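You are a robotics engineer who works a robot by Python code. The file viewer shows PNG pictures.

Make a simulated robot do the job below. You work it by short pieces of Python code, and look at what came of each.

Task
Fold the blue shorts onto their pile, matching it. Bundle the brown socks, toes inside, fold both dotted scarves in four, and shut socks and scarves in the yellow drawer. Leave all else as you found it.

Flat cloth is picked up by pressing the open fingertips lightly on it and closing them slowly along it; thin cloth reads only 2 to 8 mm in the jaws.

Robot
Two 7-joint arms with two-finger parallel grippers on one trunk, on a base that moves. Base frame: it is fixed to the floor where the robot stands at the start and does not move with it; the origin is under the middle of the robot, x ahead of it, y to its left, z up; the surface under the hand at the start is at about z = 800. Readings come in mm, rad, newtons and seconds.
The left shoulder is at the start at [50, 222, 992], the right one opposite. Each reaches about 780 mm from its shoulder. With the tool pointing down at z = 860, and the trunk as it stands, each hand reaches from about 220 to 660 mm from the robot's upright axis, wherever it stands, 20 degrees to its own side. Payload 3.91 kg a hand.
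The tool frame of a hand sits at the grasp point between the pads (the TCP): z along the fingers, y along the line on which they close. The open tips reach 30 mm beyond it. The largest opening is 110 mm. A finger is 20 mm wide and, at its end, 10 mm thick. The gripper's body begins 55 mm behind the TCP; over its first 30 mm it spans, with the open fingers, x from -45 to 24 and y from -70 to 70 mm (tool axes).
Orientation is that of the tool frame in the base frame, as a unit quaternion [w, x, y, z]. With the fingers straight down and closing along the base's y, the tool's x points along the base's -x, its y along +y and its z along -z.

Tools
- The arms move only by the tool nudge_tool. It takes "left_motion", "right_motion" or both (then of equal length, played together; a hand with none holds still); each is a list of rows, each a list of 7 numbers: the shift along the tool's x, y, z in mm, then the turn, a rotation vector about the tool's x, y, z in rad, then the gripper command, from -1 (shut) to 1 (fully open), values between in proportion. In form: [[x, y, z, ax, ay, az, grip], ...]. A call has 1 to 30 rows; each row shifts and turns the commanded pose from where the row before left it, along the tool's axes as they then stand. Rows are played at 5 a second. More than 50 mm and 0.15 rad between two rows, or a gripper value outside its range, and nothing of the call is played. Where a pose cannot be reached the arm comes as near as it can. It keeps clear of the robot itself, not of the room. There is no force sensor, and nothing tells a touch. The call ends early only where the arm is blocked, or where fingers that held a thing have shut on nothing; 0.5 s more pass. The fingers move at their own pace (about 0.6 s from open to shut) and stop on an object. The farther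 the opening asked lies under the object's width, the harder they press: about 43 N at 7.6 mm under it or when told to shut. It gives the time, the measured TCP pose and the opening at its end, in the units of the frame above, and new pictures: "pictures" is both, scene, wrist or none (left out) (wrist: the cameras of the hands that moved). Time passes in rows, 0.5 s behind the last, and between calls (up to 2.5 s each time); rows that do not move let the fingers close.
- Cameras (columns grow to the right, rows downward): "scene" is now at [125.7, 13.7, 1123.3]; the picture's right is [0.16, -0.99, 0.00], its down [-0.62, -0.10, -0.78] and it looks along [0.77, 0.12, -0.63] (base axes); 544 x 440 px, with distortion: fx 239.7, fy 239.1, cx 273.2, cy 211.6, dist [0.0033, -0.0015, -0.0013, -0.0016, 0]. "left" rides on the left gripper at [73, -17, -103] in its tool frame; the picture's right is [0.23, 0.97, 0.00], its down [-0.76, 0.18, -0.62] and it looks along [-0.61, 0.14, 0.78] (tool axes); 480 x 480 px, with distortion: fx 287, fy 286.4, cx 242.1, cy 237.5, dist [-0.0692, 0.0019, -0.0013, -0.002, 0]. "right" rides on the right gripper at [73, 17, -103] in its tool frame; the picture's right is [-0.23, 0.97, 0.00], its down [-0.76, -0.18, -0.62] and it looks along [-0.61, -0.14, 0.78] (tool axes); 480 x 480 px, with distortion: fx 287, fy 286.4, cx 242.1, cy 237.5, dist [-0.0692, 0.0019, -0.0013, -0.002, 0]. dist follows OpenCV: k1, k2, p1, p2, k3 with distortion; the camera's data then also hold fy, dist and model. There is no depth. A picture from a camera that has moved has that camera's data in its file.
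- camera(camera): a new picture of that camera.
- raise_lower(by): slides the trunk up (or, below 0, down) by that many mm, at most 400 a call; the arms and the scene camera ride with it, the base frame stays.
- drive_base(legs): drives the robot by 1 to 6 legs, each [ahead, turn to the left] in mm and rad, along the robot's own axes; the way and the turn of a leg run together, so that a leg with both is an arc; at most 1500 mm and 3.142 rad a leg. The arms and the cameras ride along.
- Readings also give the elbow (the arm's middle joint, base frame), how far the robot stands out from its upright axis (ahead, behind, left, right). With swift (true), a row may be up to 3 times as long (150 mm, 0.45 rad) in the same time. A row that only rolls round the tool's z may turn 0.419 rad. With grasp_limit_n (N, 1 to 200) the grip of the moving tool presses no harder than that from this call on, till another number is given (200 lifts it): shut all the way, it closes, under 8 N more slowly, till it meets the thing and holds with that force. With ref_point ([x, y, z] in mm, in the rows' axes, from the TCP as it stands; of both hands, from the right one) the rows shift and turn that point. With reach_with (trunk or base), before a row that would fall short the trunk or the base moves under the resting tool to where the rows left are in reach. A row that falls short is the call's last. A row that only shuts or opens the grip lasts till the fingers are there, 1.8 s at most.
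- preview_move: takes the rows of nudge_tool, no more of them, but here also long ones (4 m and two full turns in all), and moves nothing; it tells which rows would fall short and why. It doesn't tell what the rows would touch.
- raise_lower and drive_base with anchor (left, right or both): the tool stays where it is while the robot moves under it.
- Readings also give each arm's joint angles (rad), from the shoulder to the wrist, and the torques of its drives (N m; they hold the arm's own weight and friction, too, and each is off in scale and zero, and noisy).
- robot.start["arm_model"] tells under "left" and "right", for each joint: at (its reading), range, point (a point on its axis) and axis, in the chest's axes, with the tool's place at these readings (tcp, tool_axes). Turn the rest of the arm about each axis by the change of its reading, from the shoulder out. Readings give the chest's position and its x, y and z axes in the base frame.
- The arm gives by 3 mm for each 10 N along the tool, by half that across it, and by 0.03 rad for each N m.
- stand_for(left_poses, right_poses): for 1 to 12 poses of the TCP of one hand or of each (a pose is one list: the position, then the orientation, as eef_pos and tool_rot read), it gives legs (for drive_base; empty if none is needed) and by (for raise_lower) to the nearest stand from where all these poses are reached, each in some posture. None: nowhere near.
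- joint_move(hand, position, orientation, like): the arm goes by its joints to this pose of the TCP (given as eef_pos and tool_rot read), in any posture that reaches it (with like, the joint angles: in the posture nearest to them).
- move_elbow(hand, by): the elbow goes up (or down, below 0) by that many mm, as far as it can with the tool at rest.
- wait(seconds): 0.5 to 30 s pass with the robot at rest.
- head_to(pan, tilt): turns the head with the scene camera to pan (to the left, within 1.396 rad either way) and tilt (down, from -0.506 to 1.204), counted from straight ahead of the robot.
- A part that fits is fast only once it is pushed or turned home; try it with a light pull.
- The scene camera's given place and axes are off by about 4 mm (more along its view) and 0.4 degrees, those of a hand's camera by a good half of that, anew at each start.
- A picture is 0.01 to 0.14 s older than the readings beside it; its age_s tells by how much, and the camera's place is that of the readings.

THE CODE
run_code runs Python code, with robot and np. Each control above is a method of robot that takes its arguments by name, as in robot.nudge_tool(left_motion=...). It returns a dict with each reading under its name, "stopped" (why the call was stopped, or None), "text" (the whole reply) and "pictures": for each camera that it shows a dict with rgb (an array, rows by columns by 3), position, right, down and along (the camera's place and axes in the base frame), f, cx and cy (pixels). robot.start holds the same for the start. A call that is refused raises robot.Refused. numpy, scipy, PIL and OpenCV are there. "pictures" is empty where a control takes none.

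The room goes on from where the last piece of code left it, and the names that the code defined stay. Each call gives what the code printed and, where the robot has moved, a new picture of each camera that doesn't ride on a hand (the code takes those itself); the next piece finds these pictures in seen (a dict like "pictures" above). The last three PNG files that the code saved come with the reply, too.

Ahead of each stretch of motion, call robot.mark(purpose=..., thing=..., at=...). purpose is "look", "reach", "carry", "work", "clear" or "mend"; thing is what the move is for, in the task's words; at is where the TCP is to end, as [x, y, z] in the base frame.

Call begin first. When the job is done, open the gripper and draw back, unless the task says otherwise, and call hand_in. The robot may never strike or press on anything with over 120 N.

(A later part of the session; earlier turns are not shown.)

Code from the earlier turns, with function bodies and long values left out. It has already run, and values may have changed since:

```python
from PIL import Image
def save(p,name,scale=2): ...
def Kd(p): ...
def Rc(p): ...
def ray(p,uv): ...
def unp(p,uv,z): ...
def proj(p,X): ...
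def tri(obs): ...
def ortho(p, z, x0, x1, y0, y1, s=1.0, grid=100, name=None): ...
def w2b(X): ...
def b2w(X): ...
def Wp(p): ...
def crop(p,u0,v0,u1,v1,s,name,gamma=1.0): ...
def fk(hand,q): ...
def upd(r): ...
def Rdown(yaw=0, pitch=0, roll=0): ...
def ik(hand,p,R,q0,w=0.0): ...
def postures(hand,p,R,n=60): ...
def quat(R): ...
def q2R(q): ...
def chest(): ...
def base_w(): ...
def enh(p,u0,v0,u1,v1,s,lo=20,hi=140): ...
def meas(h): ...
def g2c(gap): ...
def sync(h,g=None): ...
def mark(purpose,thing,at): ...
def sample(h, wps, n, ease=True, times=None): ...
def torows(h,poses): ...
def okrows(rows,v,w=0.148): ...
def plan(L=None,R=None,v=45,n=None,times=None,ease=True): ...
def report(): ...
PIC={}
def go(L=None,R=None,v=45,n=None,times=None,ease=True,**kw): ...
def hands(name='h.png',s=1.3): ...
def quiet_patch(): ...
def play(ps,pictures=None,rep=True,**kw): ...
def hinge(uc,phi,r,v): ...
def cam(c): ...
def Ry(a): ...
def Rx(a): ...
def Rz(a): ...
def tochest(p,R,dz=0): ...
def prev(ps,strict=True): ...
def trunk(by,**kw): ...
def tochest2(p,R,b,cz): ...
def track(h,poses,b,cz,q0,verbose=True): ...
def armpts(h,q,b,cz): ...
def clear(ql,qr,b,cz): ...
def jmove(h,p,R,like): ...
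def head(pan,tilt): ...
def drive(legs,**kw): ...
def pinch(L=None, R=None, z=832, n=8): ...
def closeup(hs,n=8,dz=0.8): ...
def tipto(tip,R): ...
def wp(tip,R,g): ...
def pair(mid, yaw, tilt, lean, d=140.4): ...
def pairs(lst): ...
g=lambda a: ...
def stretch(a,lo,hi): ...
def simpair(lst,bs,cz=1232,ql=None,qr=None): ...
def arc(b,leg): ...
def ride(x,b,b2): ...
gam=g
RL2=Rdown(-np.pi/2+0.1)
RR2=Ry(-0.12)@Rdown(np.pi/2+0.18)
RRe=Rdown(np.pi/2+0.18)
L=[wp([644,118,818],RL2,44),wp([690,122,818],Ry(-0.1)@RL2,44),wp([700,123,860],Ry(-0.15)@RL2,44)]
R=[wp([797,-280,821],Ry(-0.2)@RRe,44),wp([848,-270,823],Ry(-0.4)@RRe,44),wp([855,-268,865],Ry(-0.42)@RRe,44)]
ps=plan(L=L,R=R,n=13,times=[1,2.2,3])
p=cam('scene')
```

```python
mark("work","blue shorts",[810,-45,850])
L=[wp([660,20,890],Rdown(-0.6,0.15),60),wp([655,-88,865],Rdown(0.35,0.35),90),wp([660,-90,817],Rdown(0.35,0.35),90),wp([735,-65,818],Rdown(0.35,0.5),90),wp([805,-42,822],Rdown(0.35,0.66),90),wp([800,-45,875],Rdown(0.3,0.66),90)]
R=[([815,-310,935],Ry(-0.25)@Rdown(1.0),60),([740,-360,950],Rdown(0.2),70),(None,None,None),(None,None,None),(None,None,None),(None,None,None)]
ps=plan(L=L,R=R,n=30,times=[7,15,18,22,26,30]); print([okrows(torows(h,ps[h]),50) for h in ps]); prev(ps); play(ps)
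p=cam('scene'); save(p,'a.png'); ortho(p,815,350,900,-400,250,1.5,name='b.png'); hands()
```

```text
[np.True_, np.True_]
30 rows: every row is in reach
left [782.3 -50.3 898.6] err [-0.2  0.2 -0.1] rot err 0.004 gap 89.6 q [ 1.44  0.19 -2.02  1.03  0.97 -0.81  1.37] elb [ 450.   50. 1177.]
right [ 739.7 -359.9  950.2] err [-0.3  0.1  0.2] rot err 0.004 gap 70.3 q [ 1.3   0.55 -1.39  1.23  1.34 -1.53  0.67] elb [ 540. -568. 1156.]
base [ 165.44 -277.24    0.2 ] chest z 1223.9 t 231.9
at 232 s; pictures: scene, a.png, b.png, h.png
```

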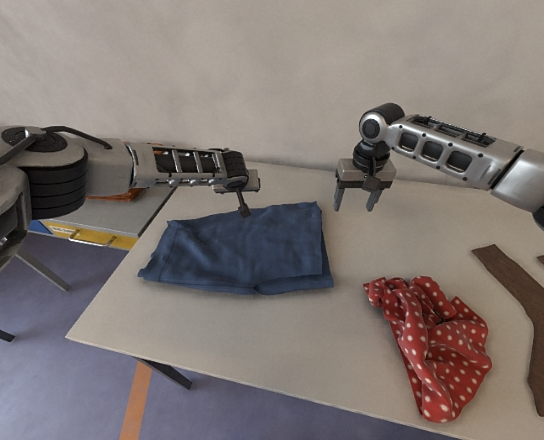

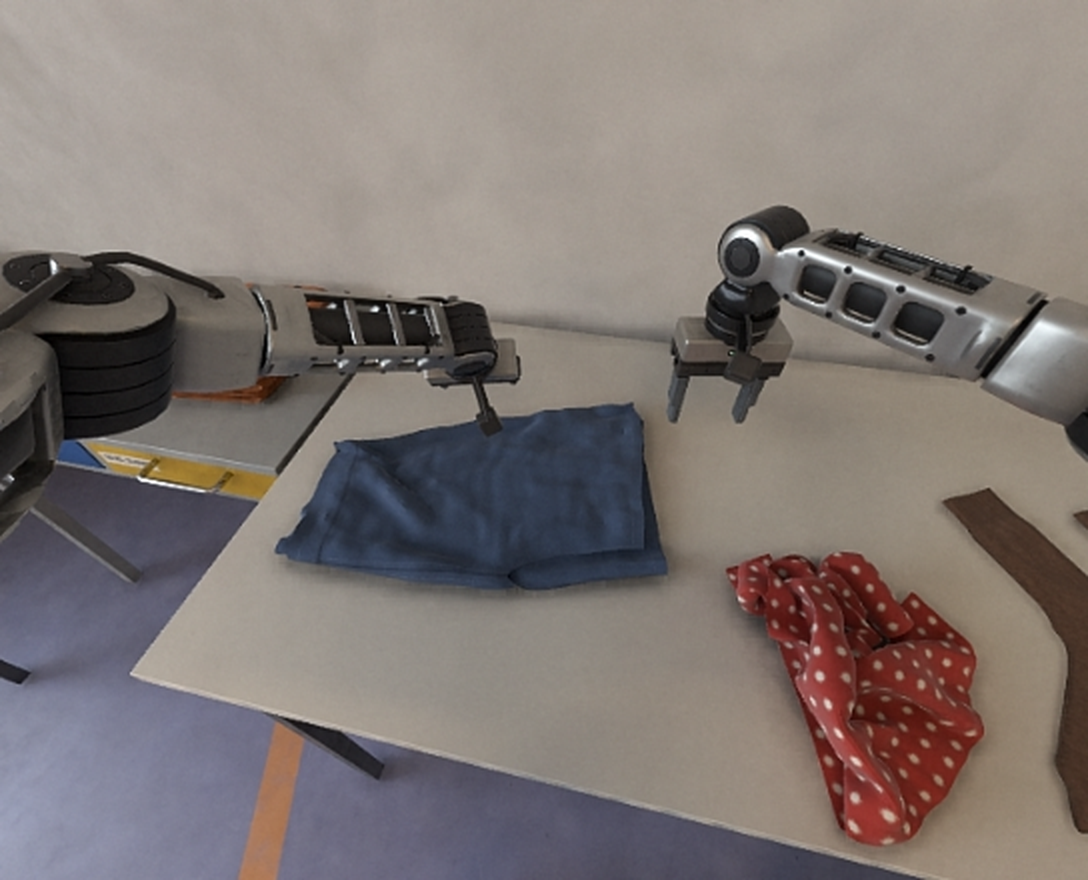

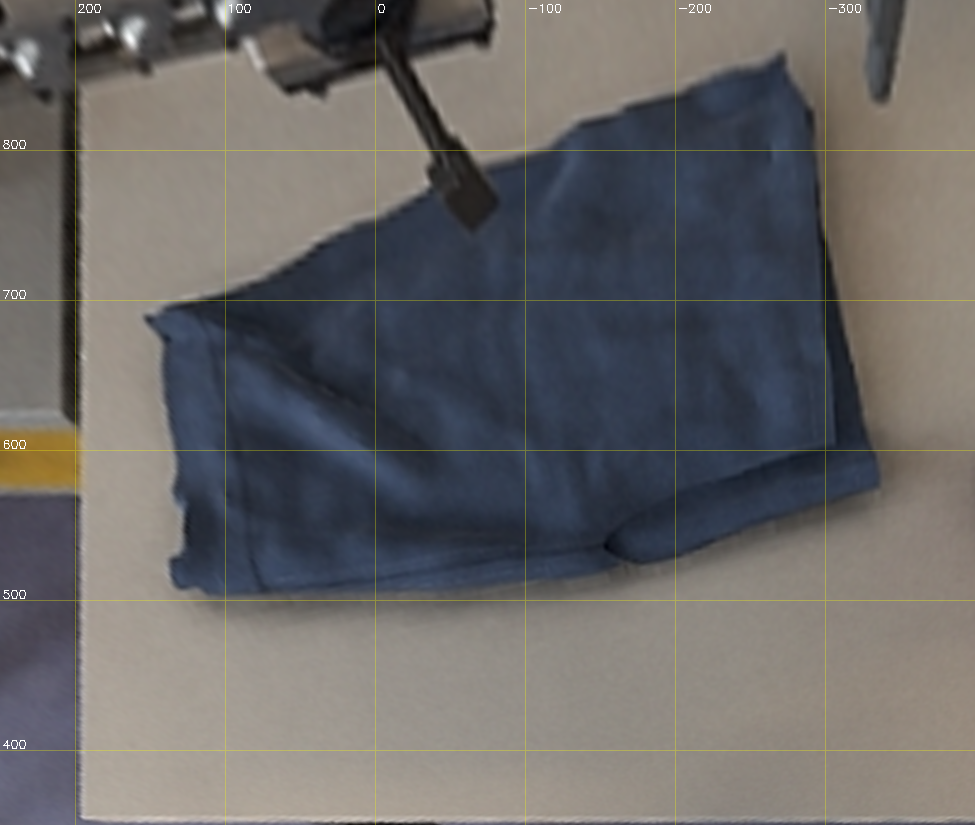

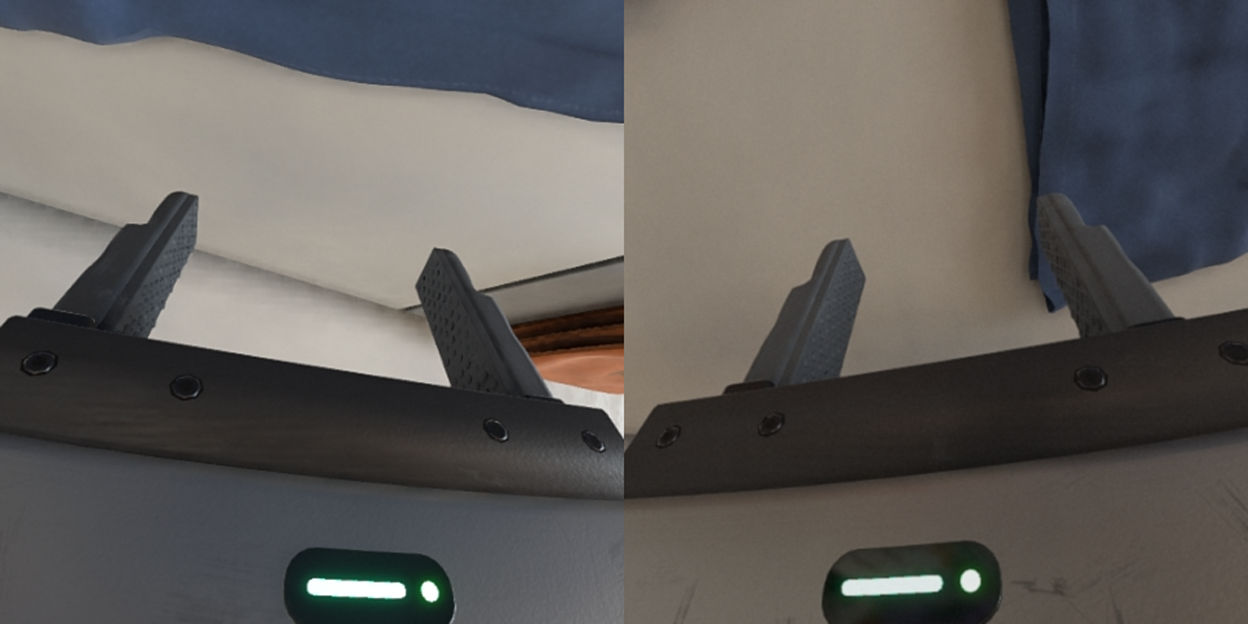

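```python
mark("reach","blue shorts",[738,-111,880])
drive([[-14,0.27]])
YB=0.155
RLb=Rdown(YB); RRb=Rdown(np.pi+YB)
ps=plan(L=[([600,-60,930],Rdown(0.3,0.2),96),([582,-136,900],RLb,96)],R=[([745,-150,950],Rdown(np.pi-0.8),96),([738,-112,915],RRb,96)],times=[3,4.2]); prev(ps); play(ps)
trunk(-40)
hands(); p=cam('scene'); save(p,'a.png')
a=ortho(PIC['left'],815,480,780,-290,10,2,grid=50); b=ortho(PIC['right'],815,580,880,-270,30,2,grid=50); Image.fromarray(gam(np.hstack([a,b]))).save('b.png')
```

```text
left [687.3 100.2 898.8] err [0. 0. 0.] rot err 0.000 gap 89.6 q [ 1.44  0.19 -2.02  1.02  0.97 -0.81  1.37] elb [ 340.  108. 1177.]
right [ 728.4 -209.5  950.6] err [0. 0. 0.] rot err 0.000 gap 70.3 q [ 1.3   0.55 -1.39  1.23  1.34 -1.53  0.67] elb [ 591. -463. 1156.]
base [ 152.96 -280.66    0.48] chest z 1223.9 t 233.5
25 rows: every row is in reach
left [ 582.5 -136.3  899.4] err [ 0.5 -0.3 -0.6] rot err 0.005 gap 95.5 q [ 1.44 -0.05 -1.86  1.18  1.55 -1.26  0.94] elb [ 375.   43. 1178.]
right [ 737.4 -111.5  914.9] err [-0.6  0.5 -0.1] rot err 0.002 gap 94.1 q [ 1.33  0.12 -1.5   0.63  1.4  -1.41 -2.31] elb [ 566. -337. 1155.]
base [ 152.96 -280.66    0.48] chest z 1223.9 t 238.8
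left [ 582.7 -136.2  860.2] err [0. 0. 0.] rot err 0.000 gap 95.5 q [ 1.45 -0.05 -1.89  1.18  1.58 -1.24  0.94] elb [ 375.   42. 1143.]
right [ 738.1 -112.   875.8] err [0. 0. 0.] rot err 0.000 gap 94.1 q [ 1.34  0.12 -1.51  0.63  1.41 -1.41 -2.31] elb [ 566. -338. 1117.]
base [ 152.96 -280.66    0.48] chest z 1183.4 t 239.9
at 240 s; pictures: scene, h.png, a.png, b.png
```

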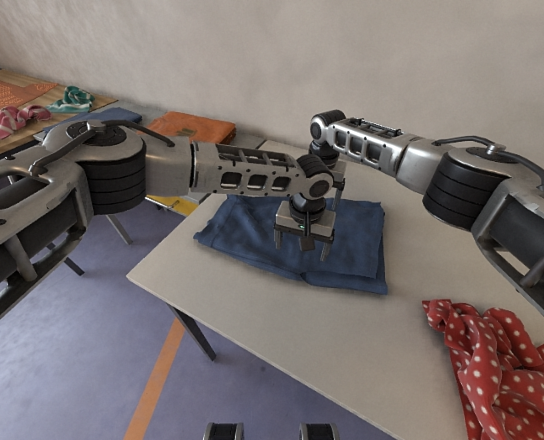

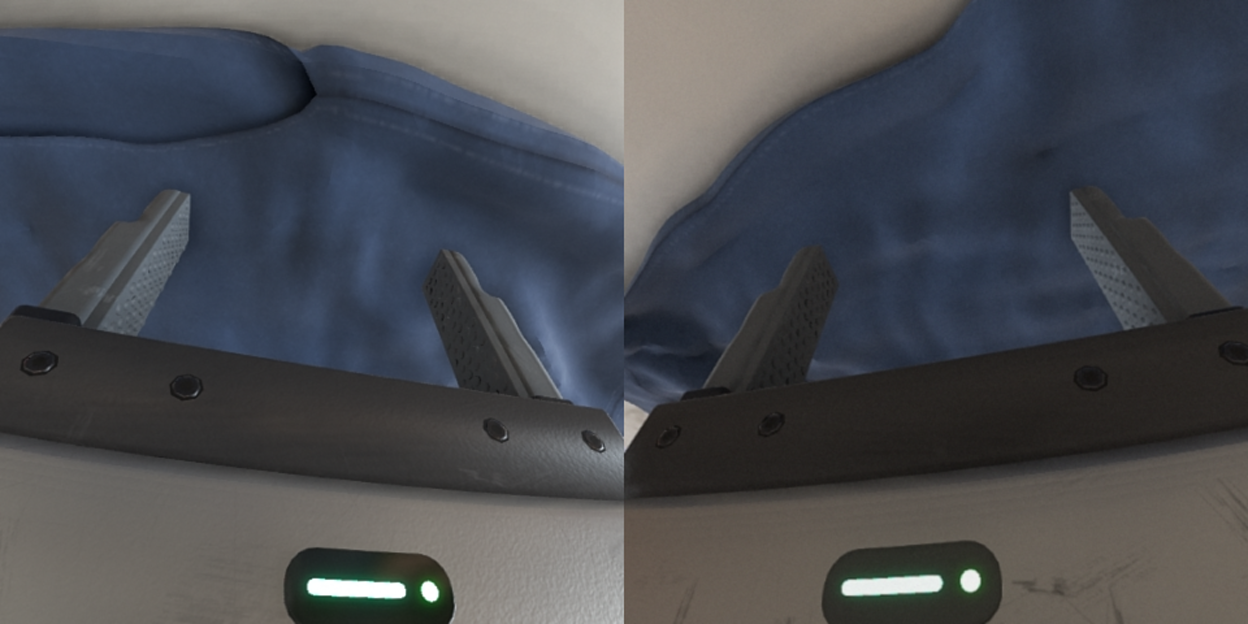

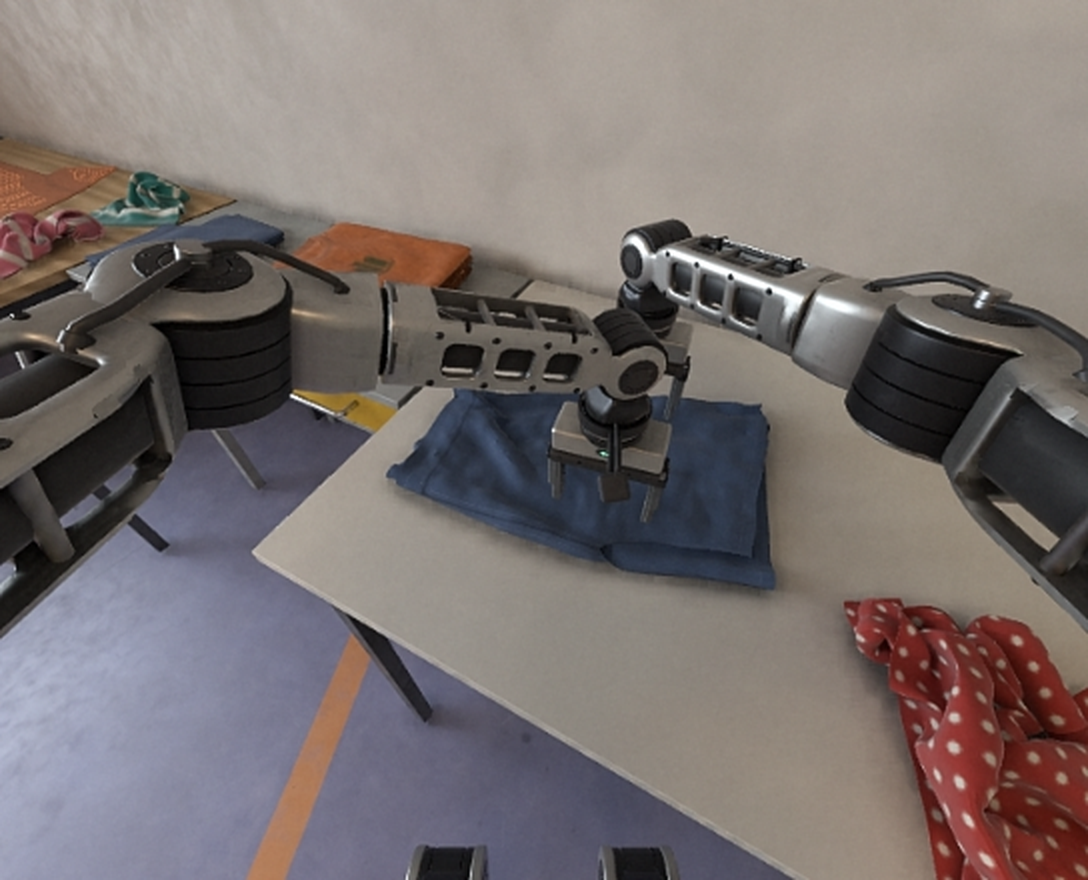

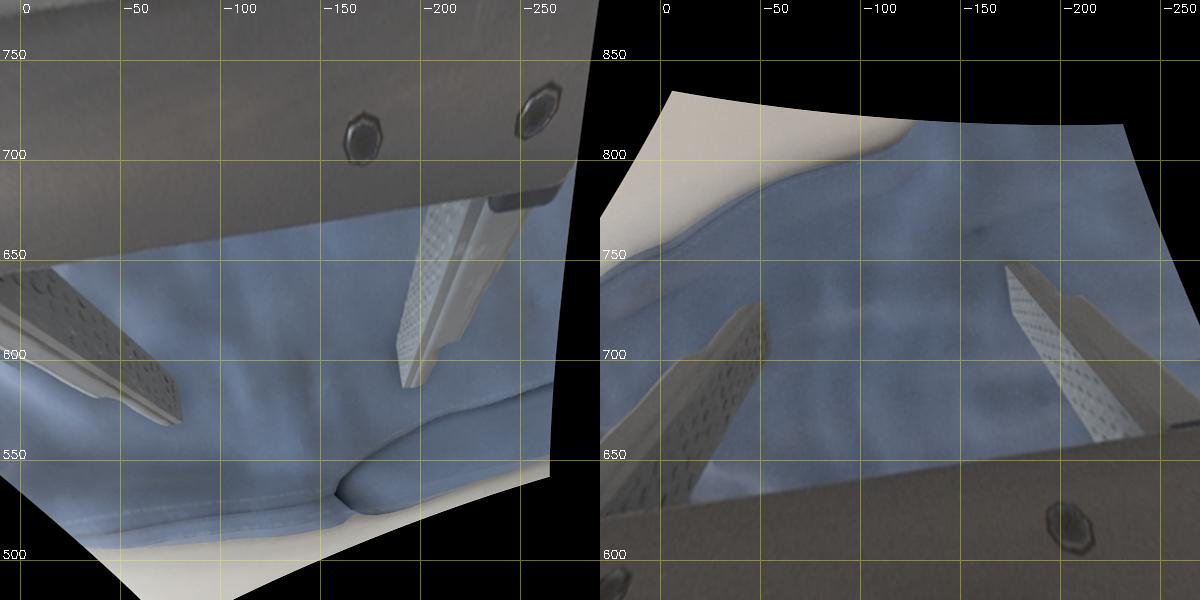

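```python
pinch(L=(578,-137),R=(736,-112),z=834.2)
closeup(['left','right'],n=13,dz=0.8)
hands(); p=cam('scene'); save(p,'a.png')
```

```text
{'left': array([-0.3,  0.8,  1. ]), 'right': array([0.3, 0.2, 1.2])}
left [ 577.4 -137.3  835.9] err [-0.6 -0.3  0.9] rot err 0.008 gap 8.0 q [ 1.41 -0.06 -1.91  1.17  1.54 -1.21  0.95] elb [ 374.   39. 1128.]
right [ 735.5 -111.5  836.2] err [-0.5  0.5  1.2] rot err 0.006 gap 8.4 q [ 1.27  0.06 -1.5   0.5   1.39 -1.33 -2.37] elb [ 553. -323. 1097.]
base [ 152.96 -280.66    0.48] chest z 1183.4 t 251.1
at 251 s; pictures: scene, h.png, a.png
```

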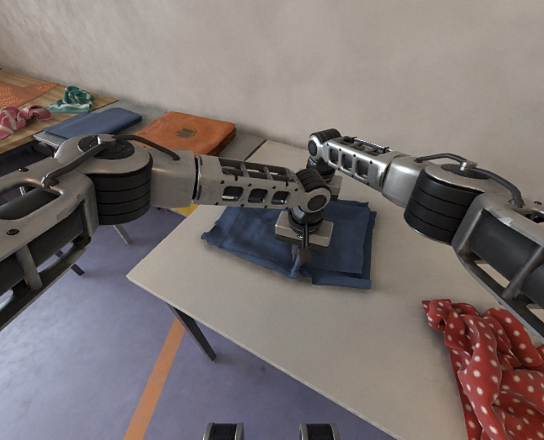

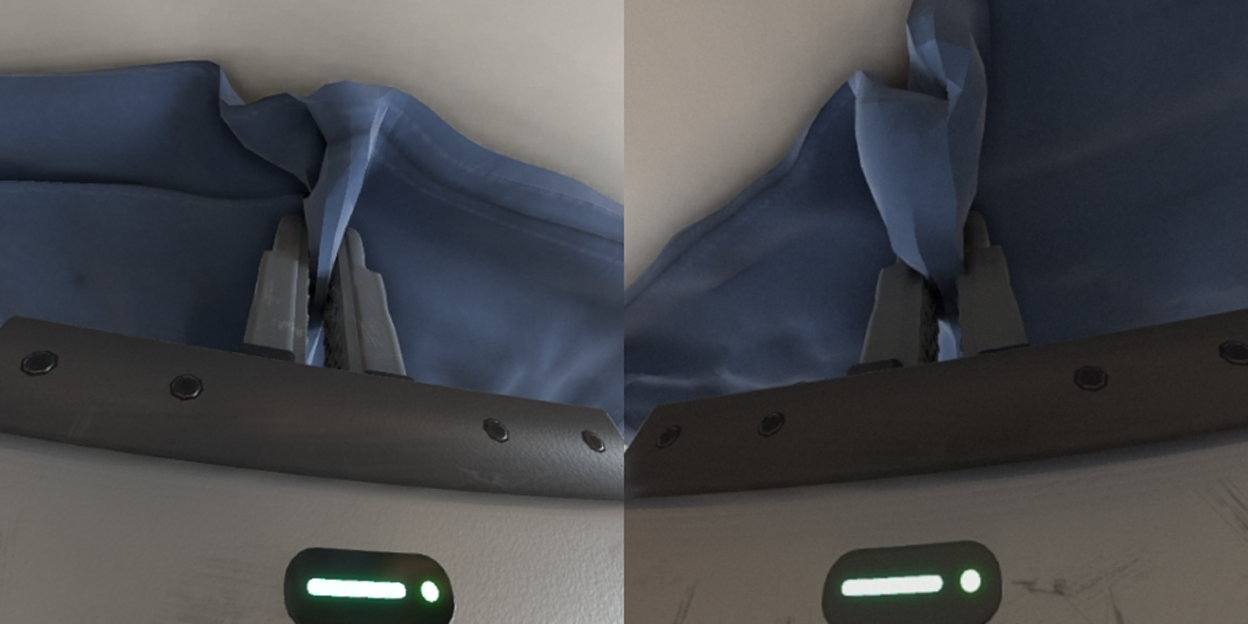

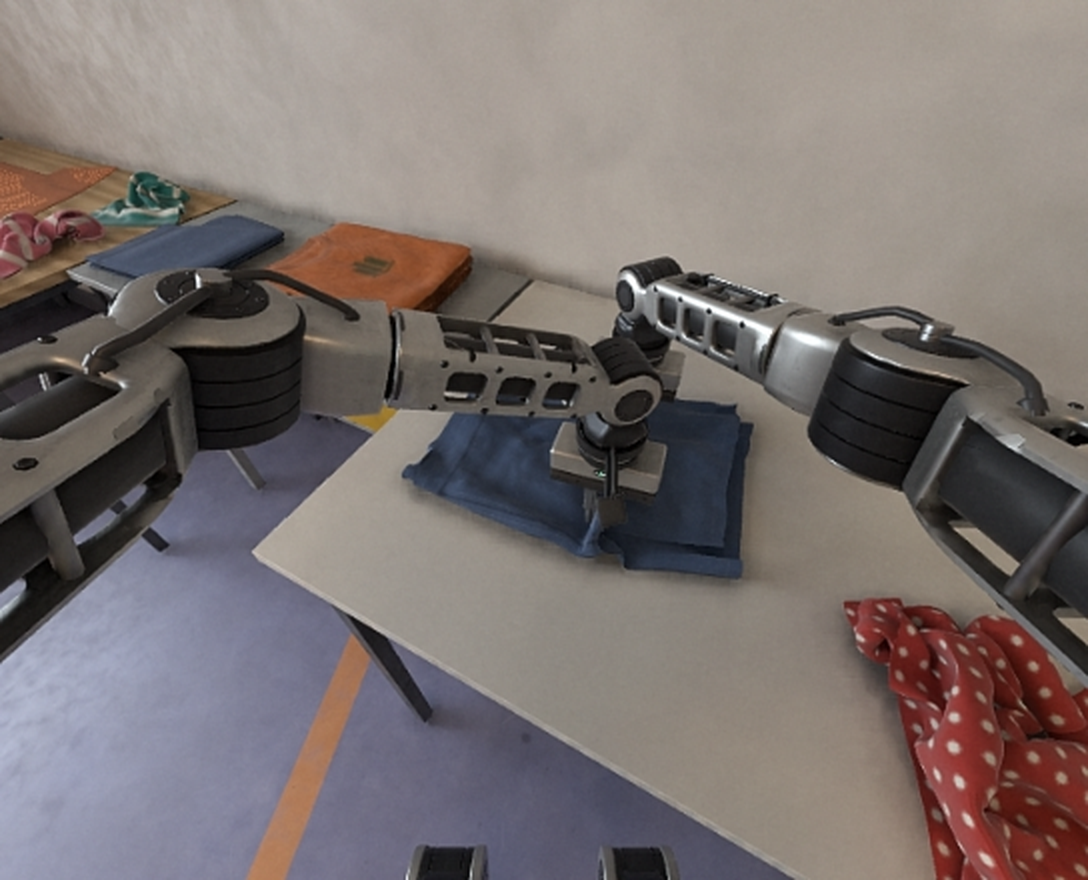

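```python
DP=160.0
def pairs(lst,d=None):
    a=[pair(*x,d=d or DP) for x in lst]; return dict(L=[x[0] for x in a],R=[x[1] for x in a])
mark("work","blue shorts",[700,-100,1110])
ps=plan(**pairs([([657,-124.5,860],YB,0,0),([640,-115,1075],YB,0.1,0)]),v=28); prev(ps); play(ps)
hands(); p=cam('scene'); save(p,'a.png')
```

```text
12 rows: every row is in reach
left [ 560.9 -130.6 1105. ] err [-0.6 -0.3  0.1] rot err 0.006 gap 7.7 q [ 1.89  0.   -1.62  1.32  1.84 -1.7   0.99] elb [ 359.   52. 1277.]
right [ 718.9 -105.3 1104.1] err [-0.6  0.3 -0.8] rot err 0.004 gap 8.4 q [ 1.69  0.23 -1.36  0.87  1.57 -1.75 -2.17] elb [ 583. -366. 1222.]
base [ 152.96 -280.66    0.48] chest z 1183.1 t 254.0
at 255 s; pictures: scene, h.png, a.png
```

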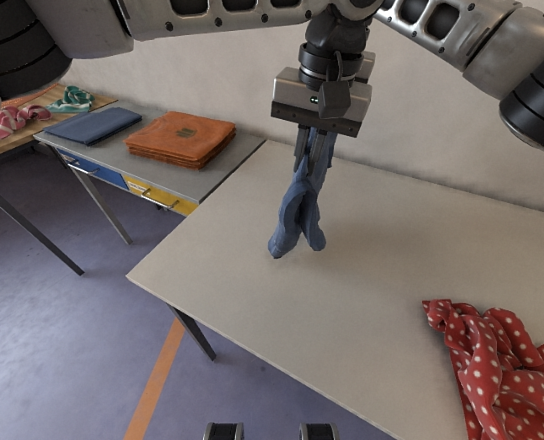

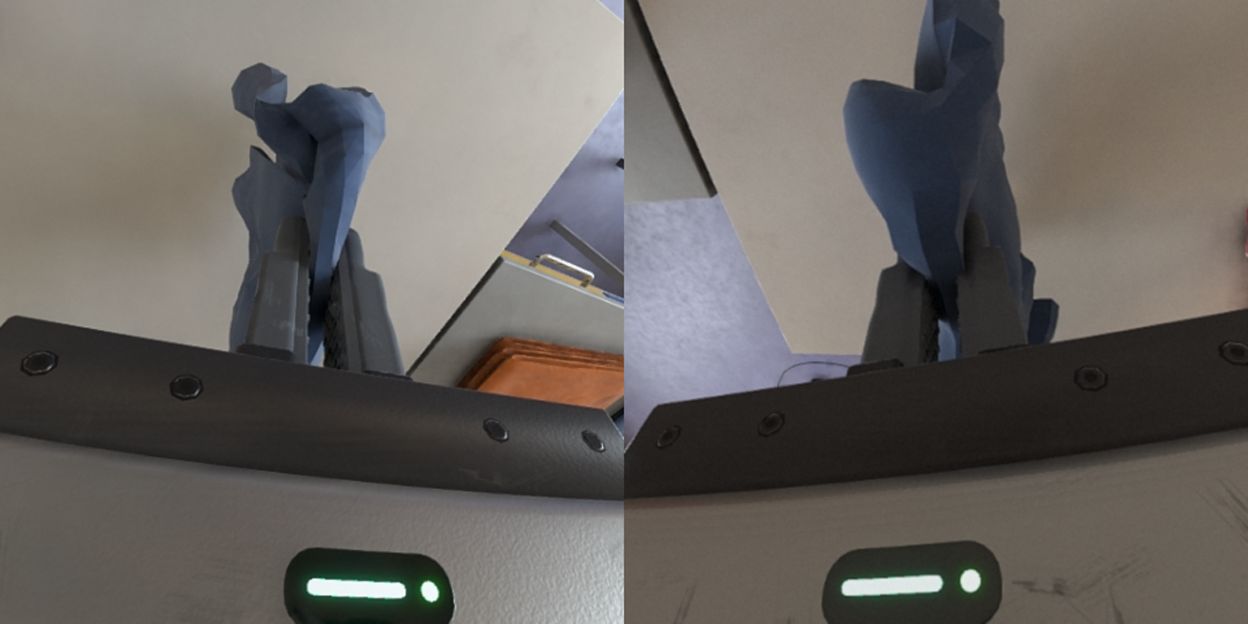

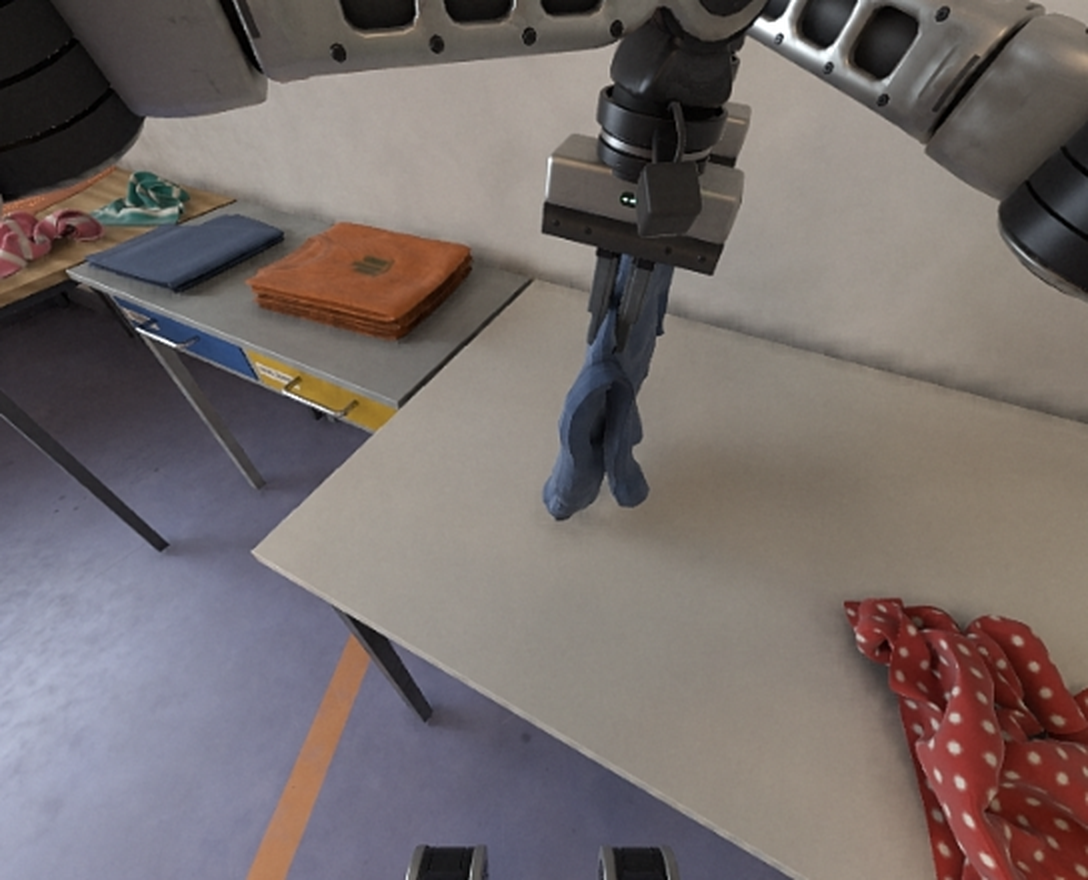

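```python
b=base_w(); m=np.array([b[0],b[1],0])+Rz(b[2])@np.array([455,15,1075.])
mark("carry","blue shorts",[878,960,1150])
ps=plan(**pairs([(m,b[2]-0.45,0.15,0)]),v=30); prev(ps); play(ps,rep=False)
trunk(45)
legs=[[-135,0.3],[0,0.79],[560,0],[715,-1.1]]
bb=list(base_w())
for l in legs: bb=arc(bb,l); print(np.round(bb,2))
```

```text
6 rows: every row is in reach
left [ 470.7  -65.8 1148.9] err [0. 0. 0.] rot err 0.000 gap 7.7 q [ 1.94  0.35 -1.62  1.82  1.85 -1.69  1.01] elb [ 298.  136. 1333.]
right [ 630.1  -61.3 1148.3] err [0. 0. 0.] rot err 0.000 gap 8.4 q [ 1.66  0.22 -1.34  1.21  1.59 -1.69 -1.7 ] elb [ 582. -365. 1261.]
base [ 152.96 -280.66    0.48] chest z 1229.2 t 257.9
[  43.97 -359.46    0.78]
[  43.97 -359.46    1.57]
[ 46.65 200.53   1.57]
[404.59 778.1    0.47]
at 258 s; pictures: scene
```

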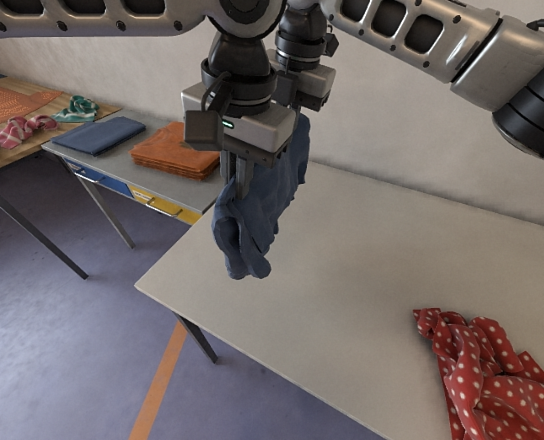

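```python
legs=[[-70,0],[0,1.27],[530,-0.18],[660,-1.1]]
bb=list(base_w())
for l in legs: bb=arc(bb,l); print(np.round(bb,2))
drive(legs)
p=PIC['scene']; save(p,'a.png'); hands(); ortho(p,822,560,1060,600,1200,1.6,name='b.png')
```

```text
[  90.74 -312.74    0.48]
[  90.74 -312.74    1.75]
[ 45.7  214.63   1.57]
[376.1  747.77   0.47]
['cut short: leg 4'] None
left [ 707.4  945.2 1149.8] err [0. 0. 0.] rot err 0.000 gap 7.7 q [ 1.94  0.35 -1.62  1.83  1.85 -1.69  1.01] elb [ 539. 1151. 1333.]
right [ 867.1  946.3 1148.8] err [0. 0. 0.] rot err 0.000 gap 7.3 q [ 1.66  0.22 -1.34  1.21  1.58 -1.69 -1.7 ] elb [ 813.  644. 1261.]
base [382.79 734.41   0.45] chest z 1229.2 t 269.2
at 270 s; pictures: scene, a.png, h.png, b.png
```

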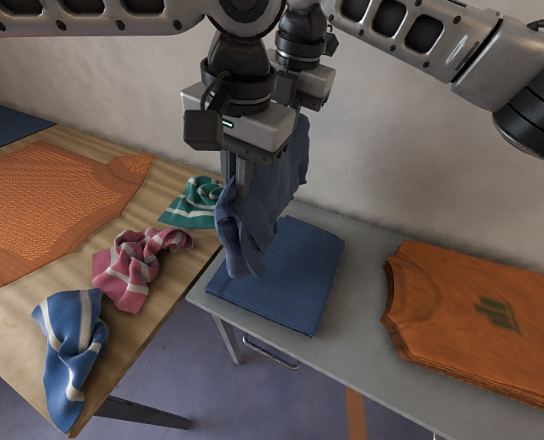

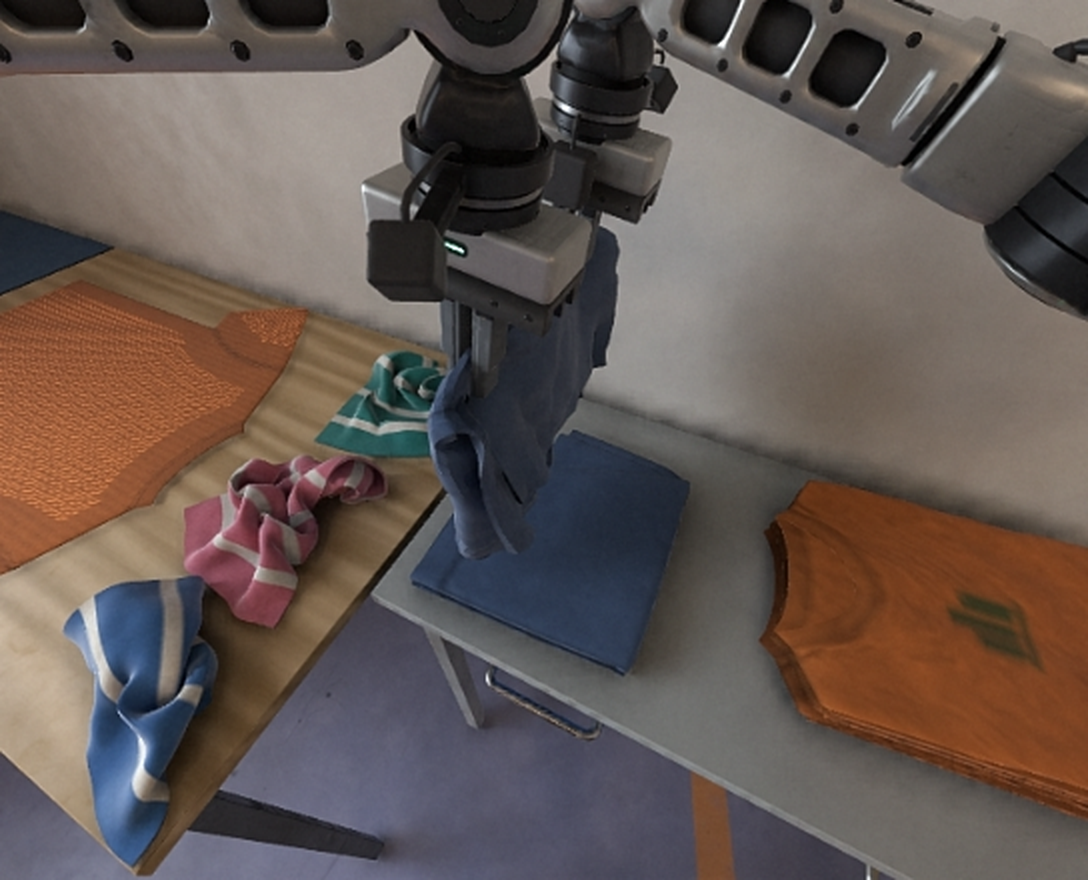

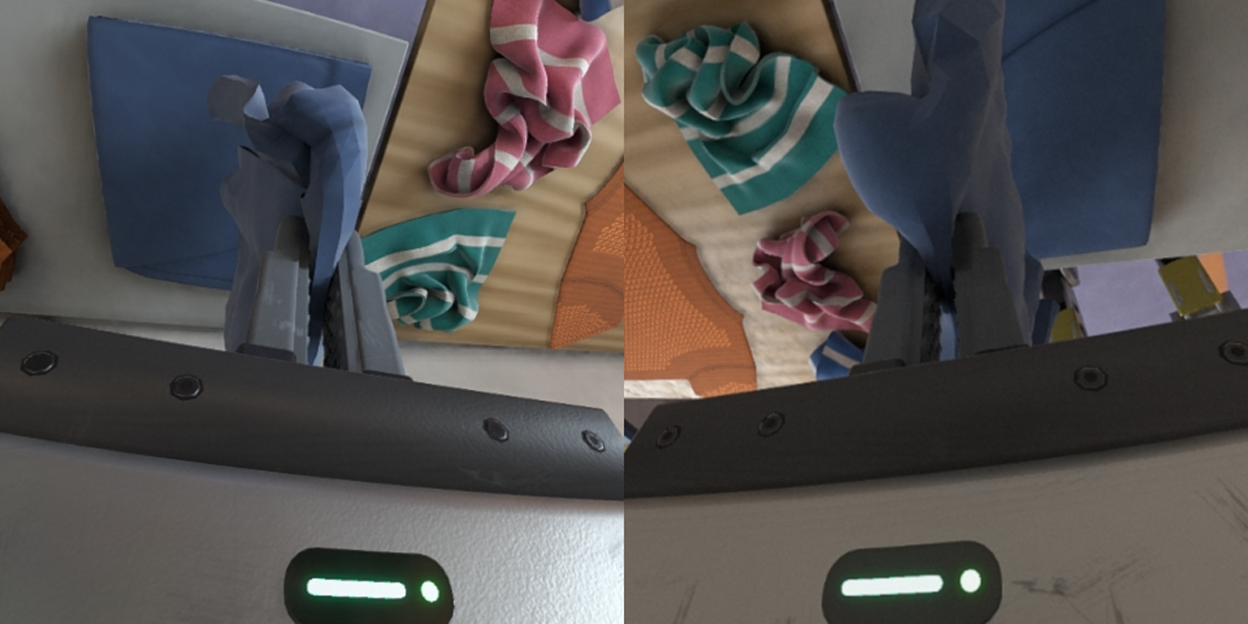

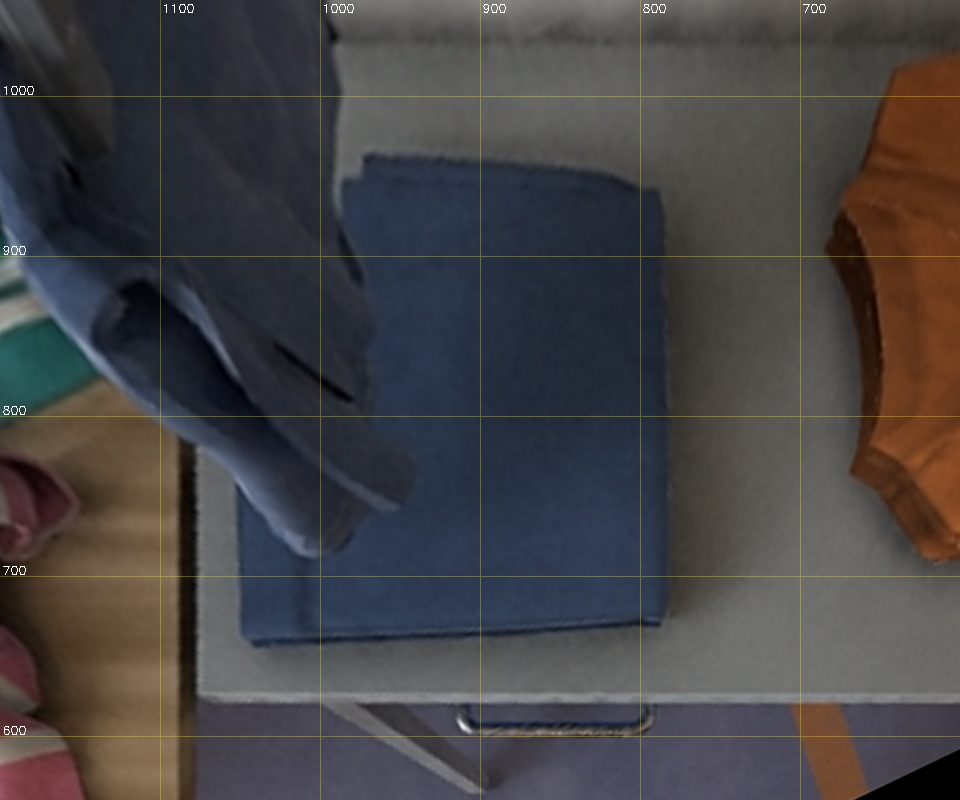

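```python
ps_=PIC['scene']; pl=PIC['left']; pr=PIC['right']
print('near right',tri([(ps_,(314,334)),(pl,(69,15)),(pr,(403,187))]))
print('near left',tri([(ps_,(206,289)),(pl,(285.5,50))]))
print('far right',tri([(ps_,(345,241)),(pl,(87,204))]))
print('sideboard corner',tri([(ps_,(186,297)),(pl,(313,31))]))
a=ortho(pl,822,600,1020,720,1120,1.6,grid=50); b=ortho(pr,822,600,1020,720,1120,1.6,grid=50); Image.fromarray(gam(np.hstack([a,b]))).save('b.png')
```

```text
near right (array([675.69, 779.83, 825.02]), [array([2.3, 1.7]), array([-0.4,  3.5]), array([-4.1,  1.8])])
near left (array([ 656.34, 1037.28,  837.82]), [array([-0.3, -0. ]), array([-0.5,  0.2])])
far right (array([920.84, 787.23, 845.29]), [array([-0.1,  0.2]), array([-0.2,  0.3])])
sideboard corner (array([ 626.78, 1073.14,  820.71]), [array([0.4, 0. ]), array([ 0.7, -0.2])])
at 270 s; pictures: b.png
```

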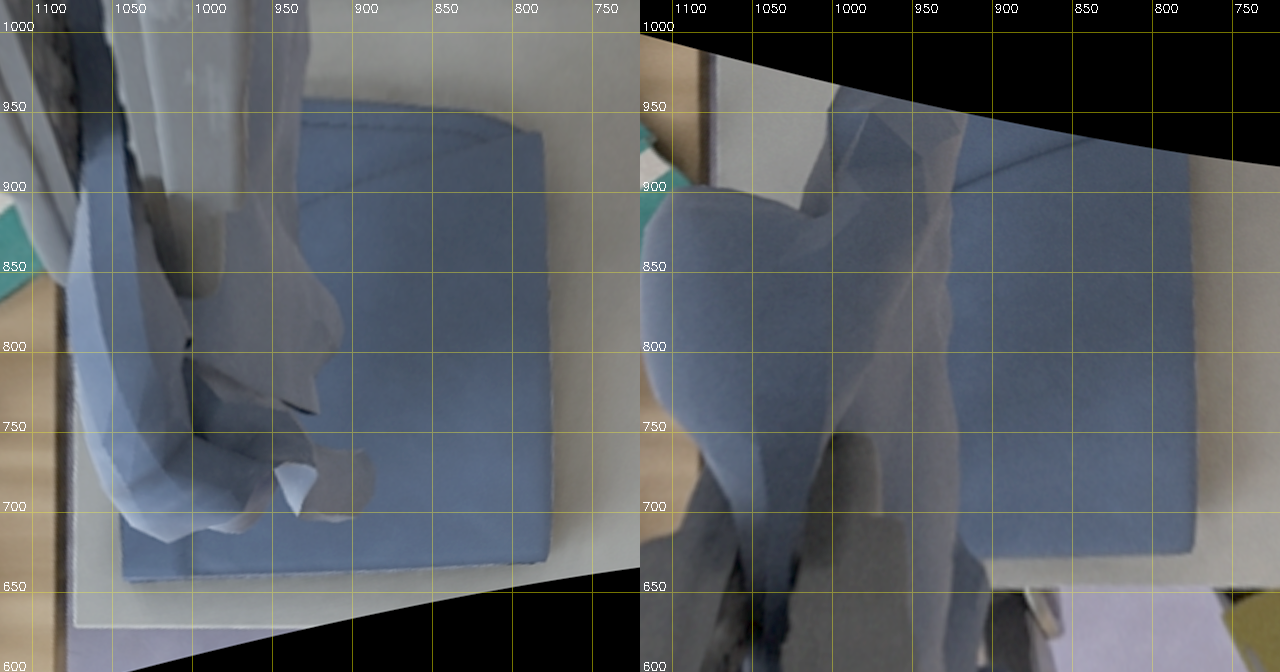

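```python
U=788
A=[([U,1010,1110],0.01,0.3,0),([U,1043,1075],0.01,0.35,0)]
B=[([U,1005,1012],0.01,0.4,0),([U,945,958],0.01,0.45,0),([U,885,910],0.01,0.48,0)]
C=[([U,822,864],0.01,0.5,0)]
prev(plan(**pairs(A+B+C),v=25),strict=True)
mark("carry","blue shorts",[868,810,890])
play(plan(**pairs(A),v=25),rep=False)
play(plan(**pairs(B),v=22))
p=cam('scene'); save(p,'a.png'); hands()
```

```text
21 rows: every row is in reach
left [708.5 870.4 936.9] err [0.3 0.  0.3] rot err 0.003 gap 7.7 q [ 1.56 -0.13 -1.97  1.63  1.42 -1.64  1.35] elb [ 624. 1035. 1217.]
right [867.8 871.7 936.3] err [-0.3 -0.3 -0.3] rot err 0.007 gap 7.3 q [ 1.14  0.67 -1.39  1.65  1.33 -1.03 -1.77] elb [ 805.  504. 1130.]
base [383.06 734.56   0.45] chest z 1228.3 t 276.2
at 276 s; pictures: scene, a.png, h.png
```

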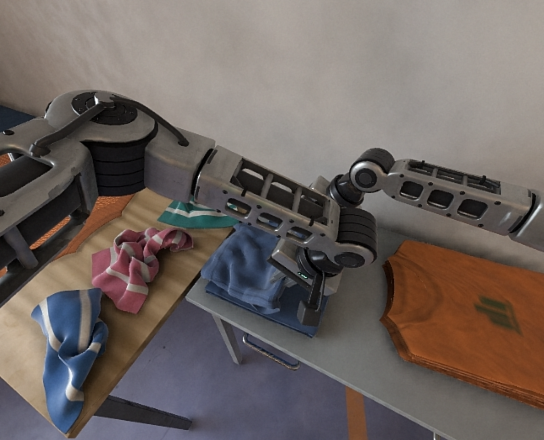

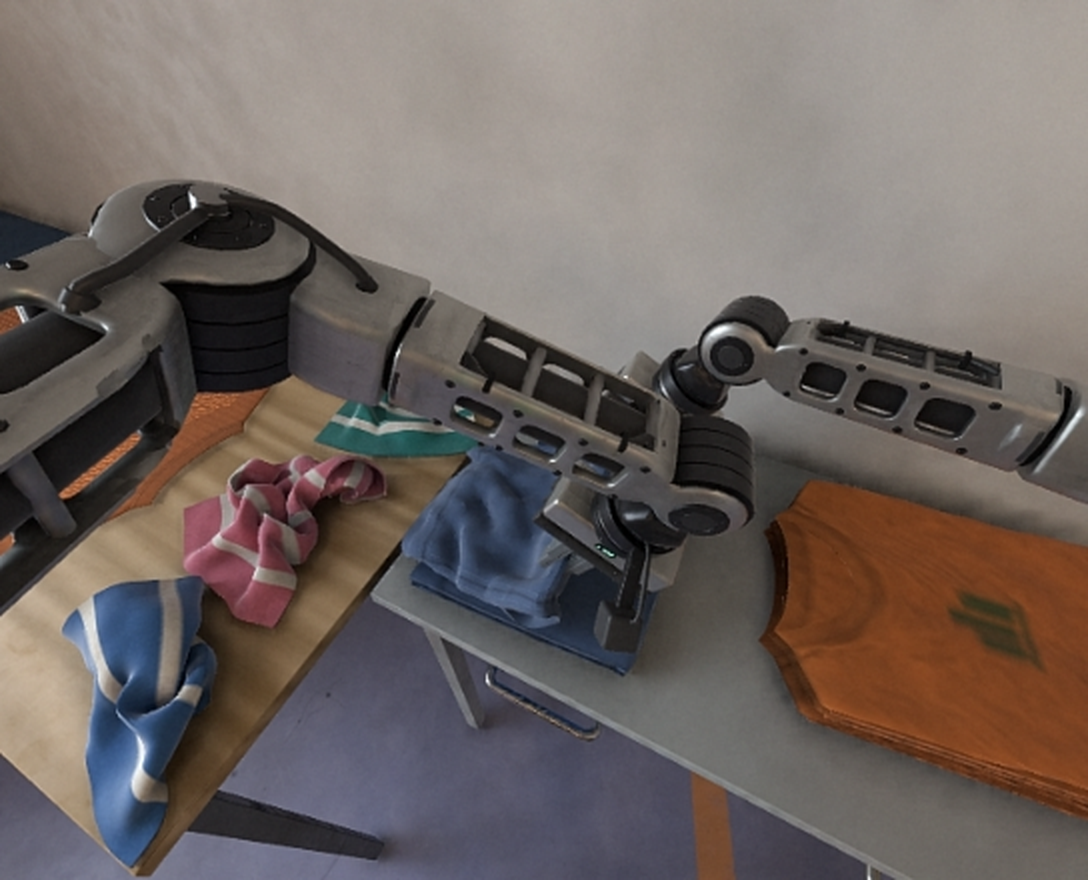

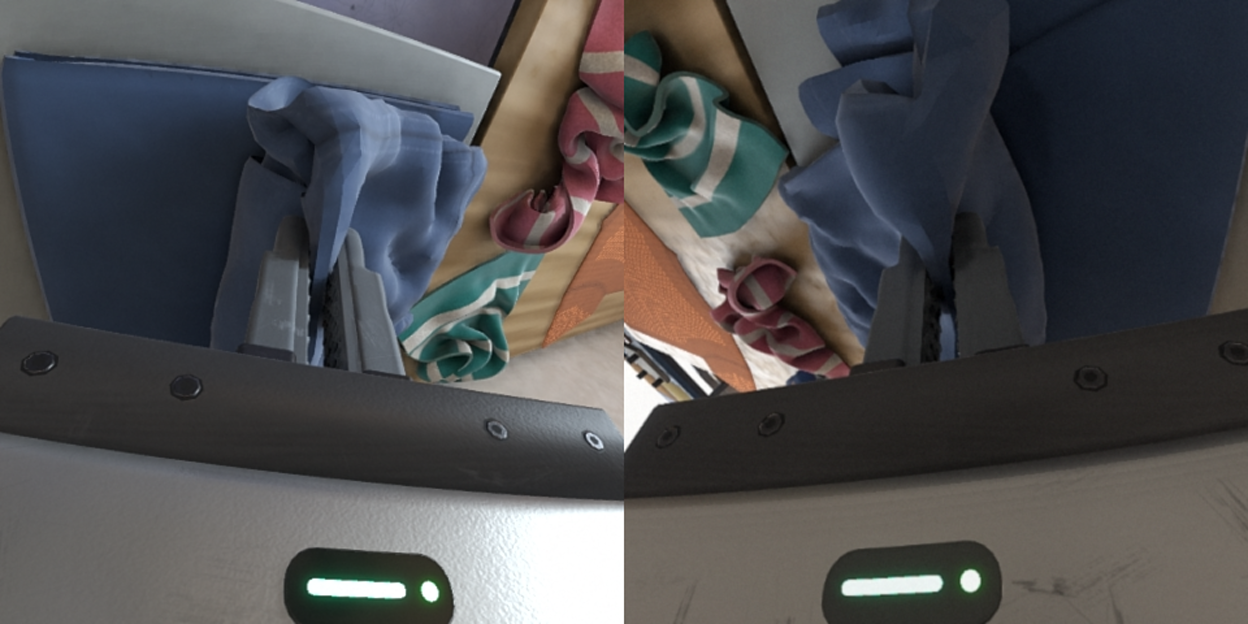

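```python
a=ortho(PIC['left'],858,600,1020,720,1120,1.6,grid=50); b=ortho(PIC['right'],858,600,1020,720,1120,1.6,grid=50); Image.fromarray(gam(np.hstack([a,b]))).save('b.png')
Image.fromarray(gam(ortho(PIC['scene'],858,600,1020,720,1120,1.6,grid=50))).save('a.png')
```

```text
at 276 s; pictures: b.png, a.png
```

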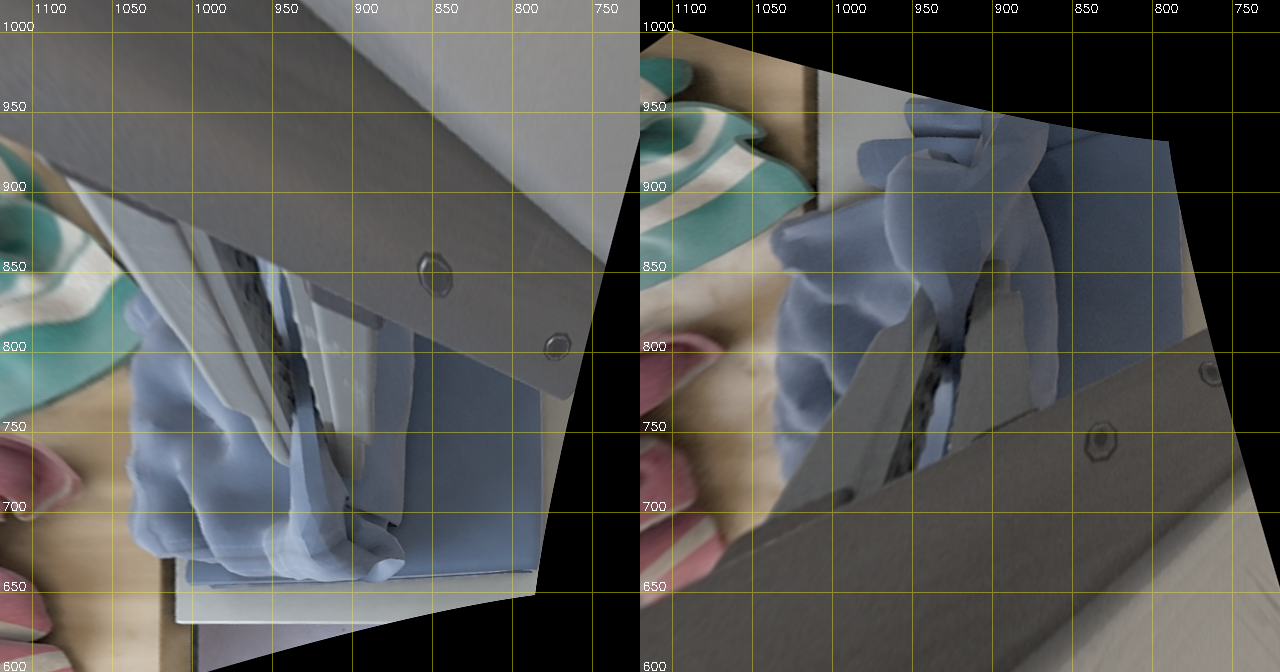

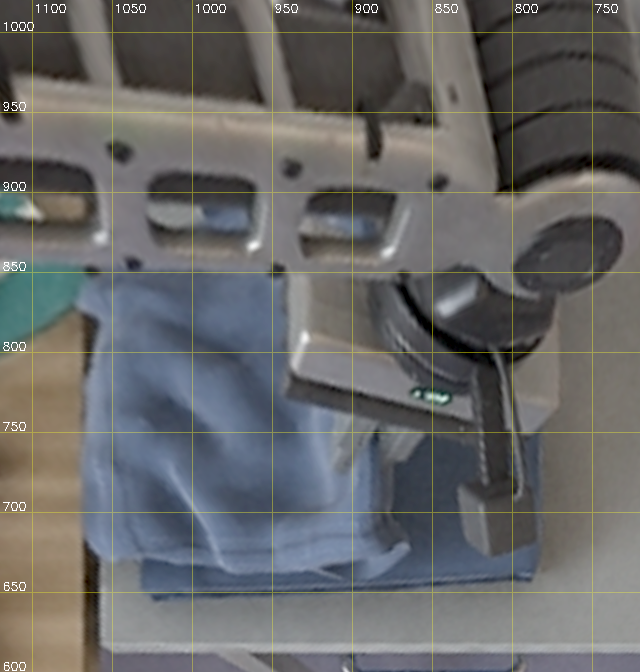

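```python
play(plan(**pairs([([782,850,884],0.01,0.5,0),([779,822,866],0.01,0.5,0)]),v=16))
p=cam('scene'); save(p,'c.png'); hands()
a=ortho(PIC['left'],850,600,1020,720,1120,1.4,grid=50); b=ortho(PIC['right'],850,600,1020,720,1120,1.4,grid=50); c=ortho(p,850,600,1020,720,1120,1.4,grid=50); Image.fromarray(gam(np.hstack([a,c]))).save('b.png')
```

```text
left [699.9 806.9 892.6] err [0.8 0.1 0.3] rot err 0.003 gap 7.7 q [ 1.42 -0.35 -2.04  1.42  1.39 -1.63  1.4 ] elb [ 629.  968. 1180.]
right [858.7 808.5 893. ] err [-0.5  0.1  0.7] rot err 0.007 gap 7.3 q [ 1.03  0.86 -1.44  1.75  1.31 -0.89 -1.84] elb [ 785.  447. 1126.]
base [383.05 734.66   0.45] chest z 1231.2 t 278.1
at 279 s; pictures: scene, c.png, h.png, b.png
```

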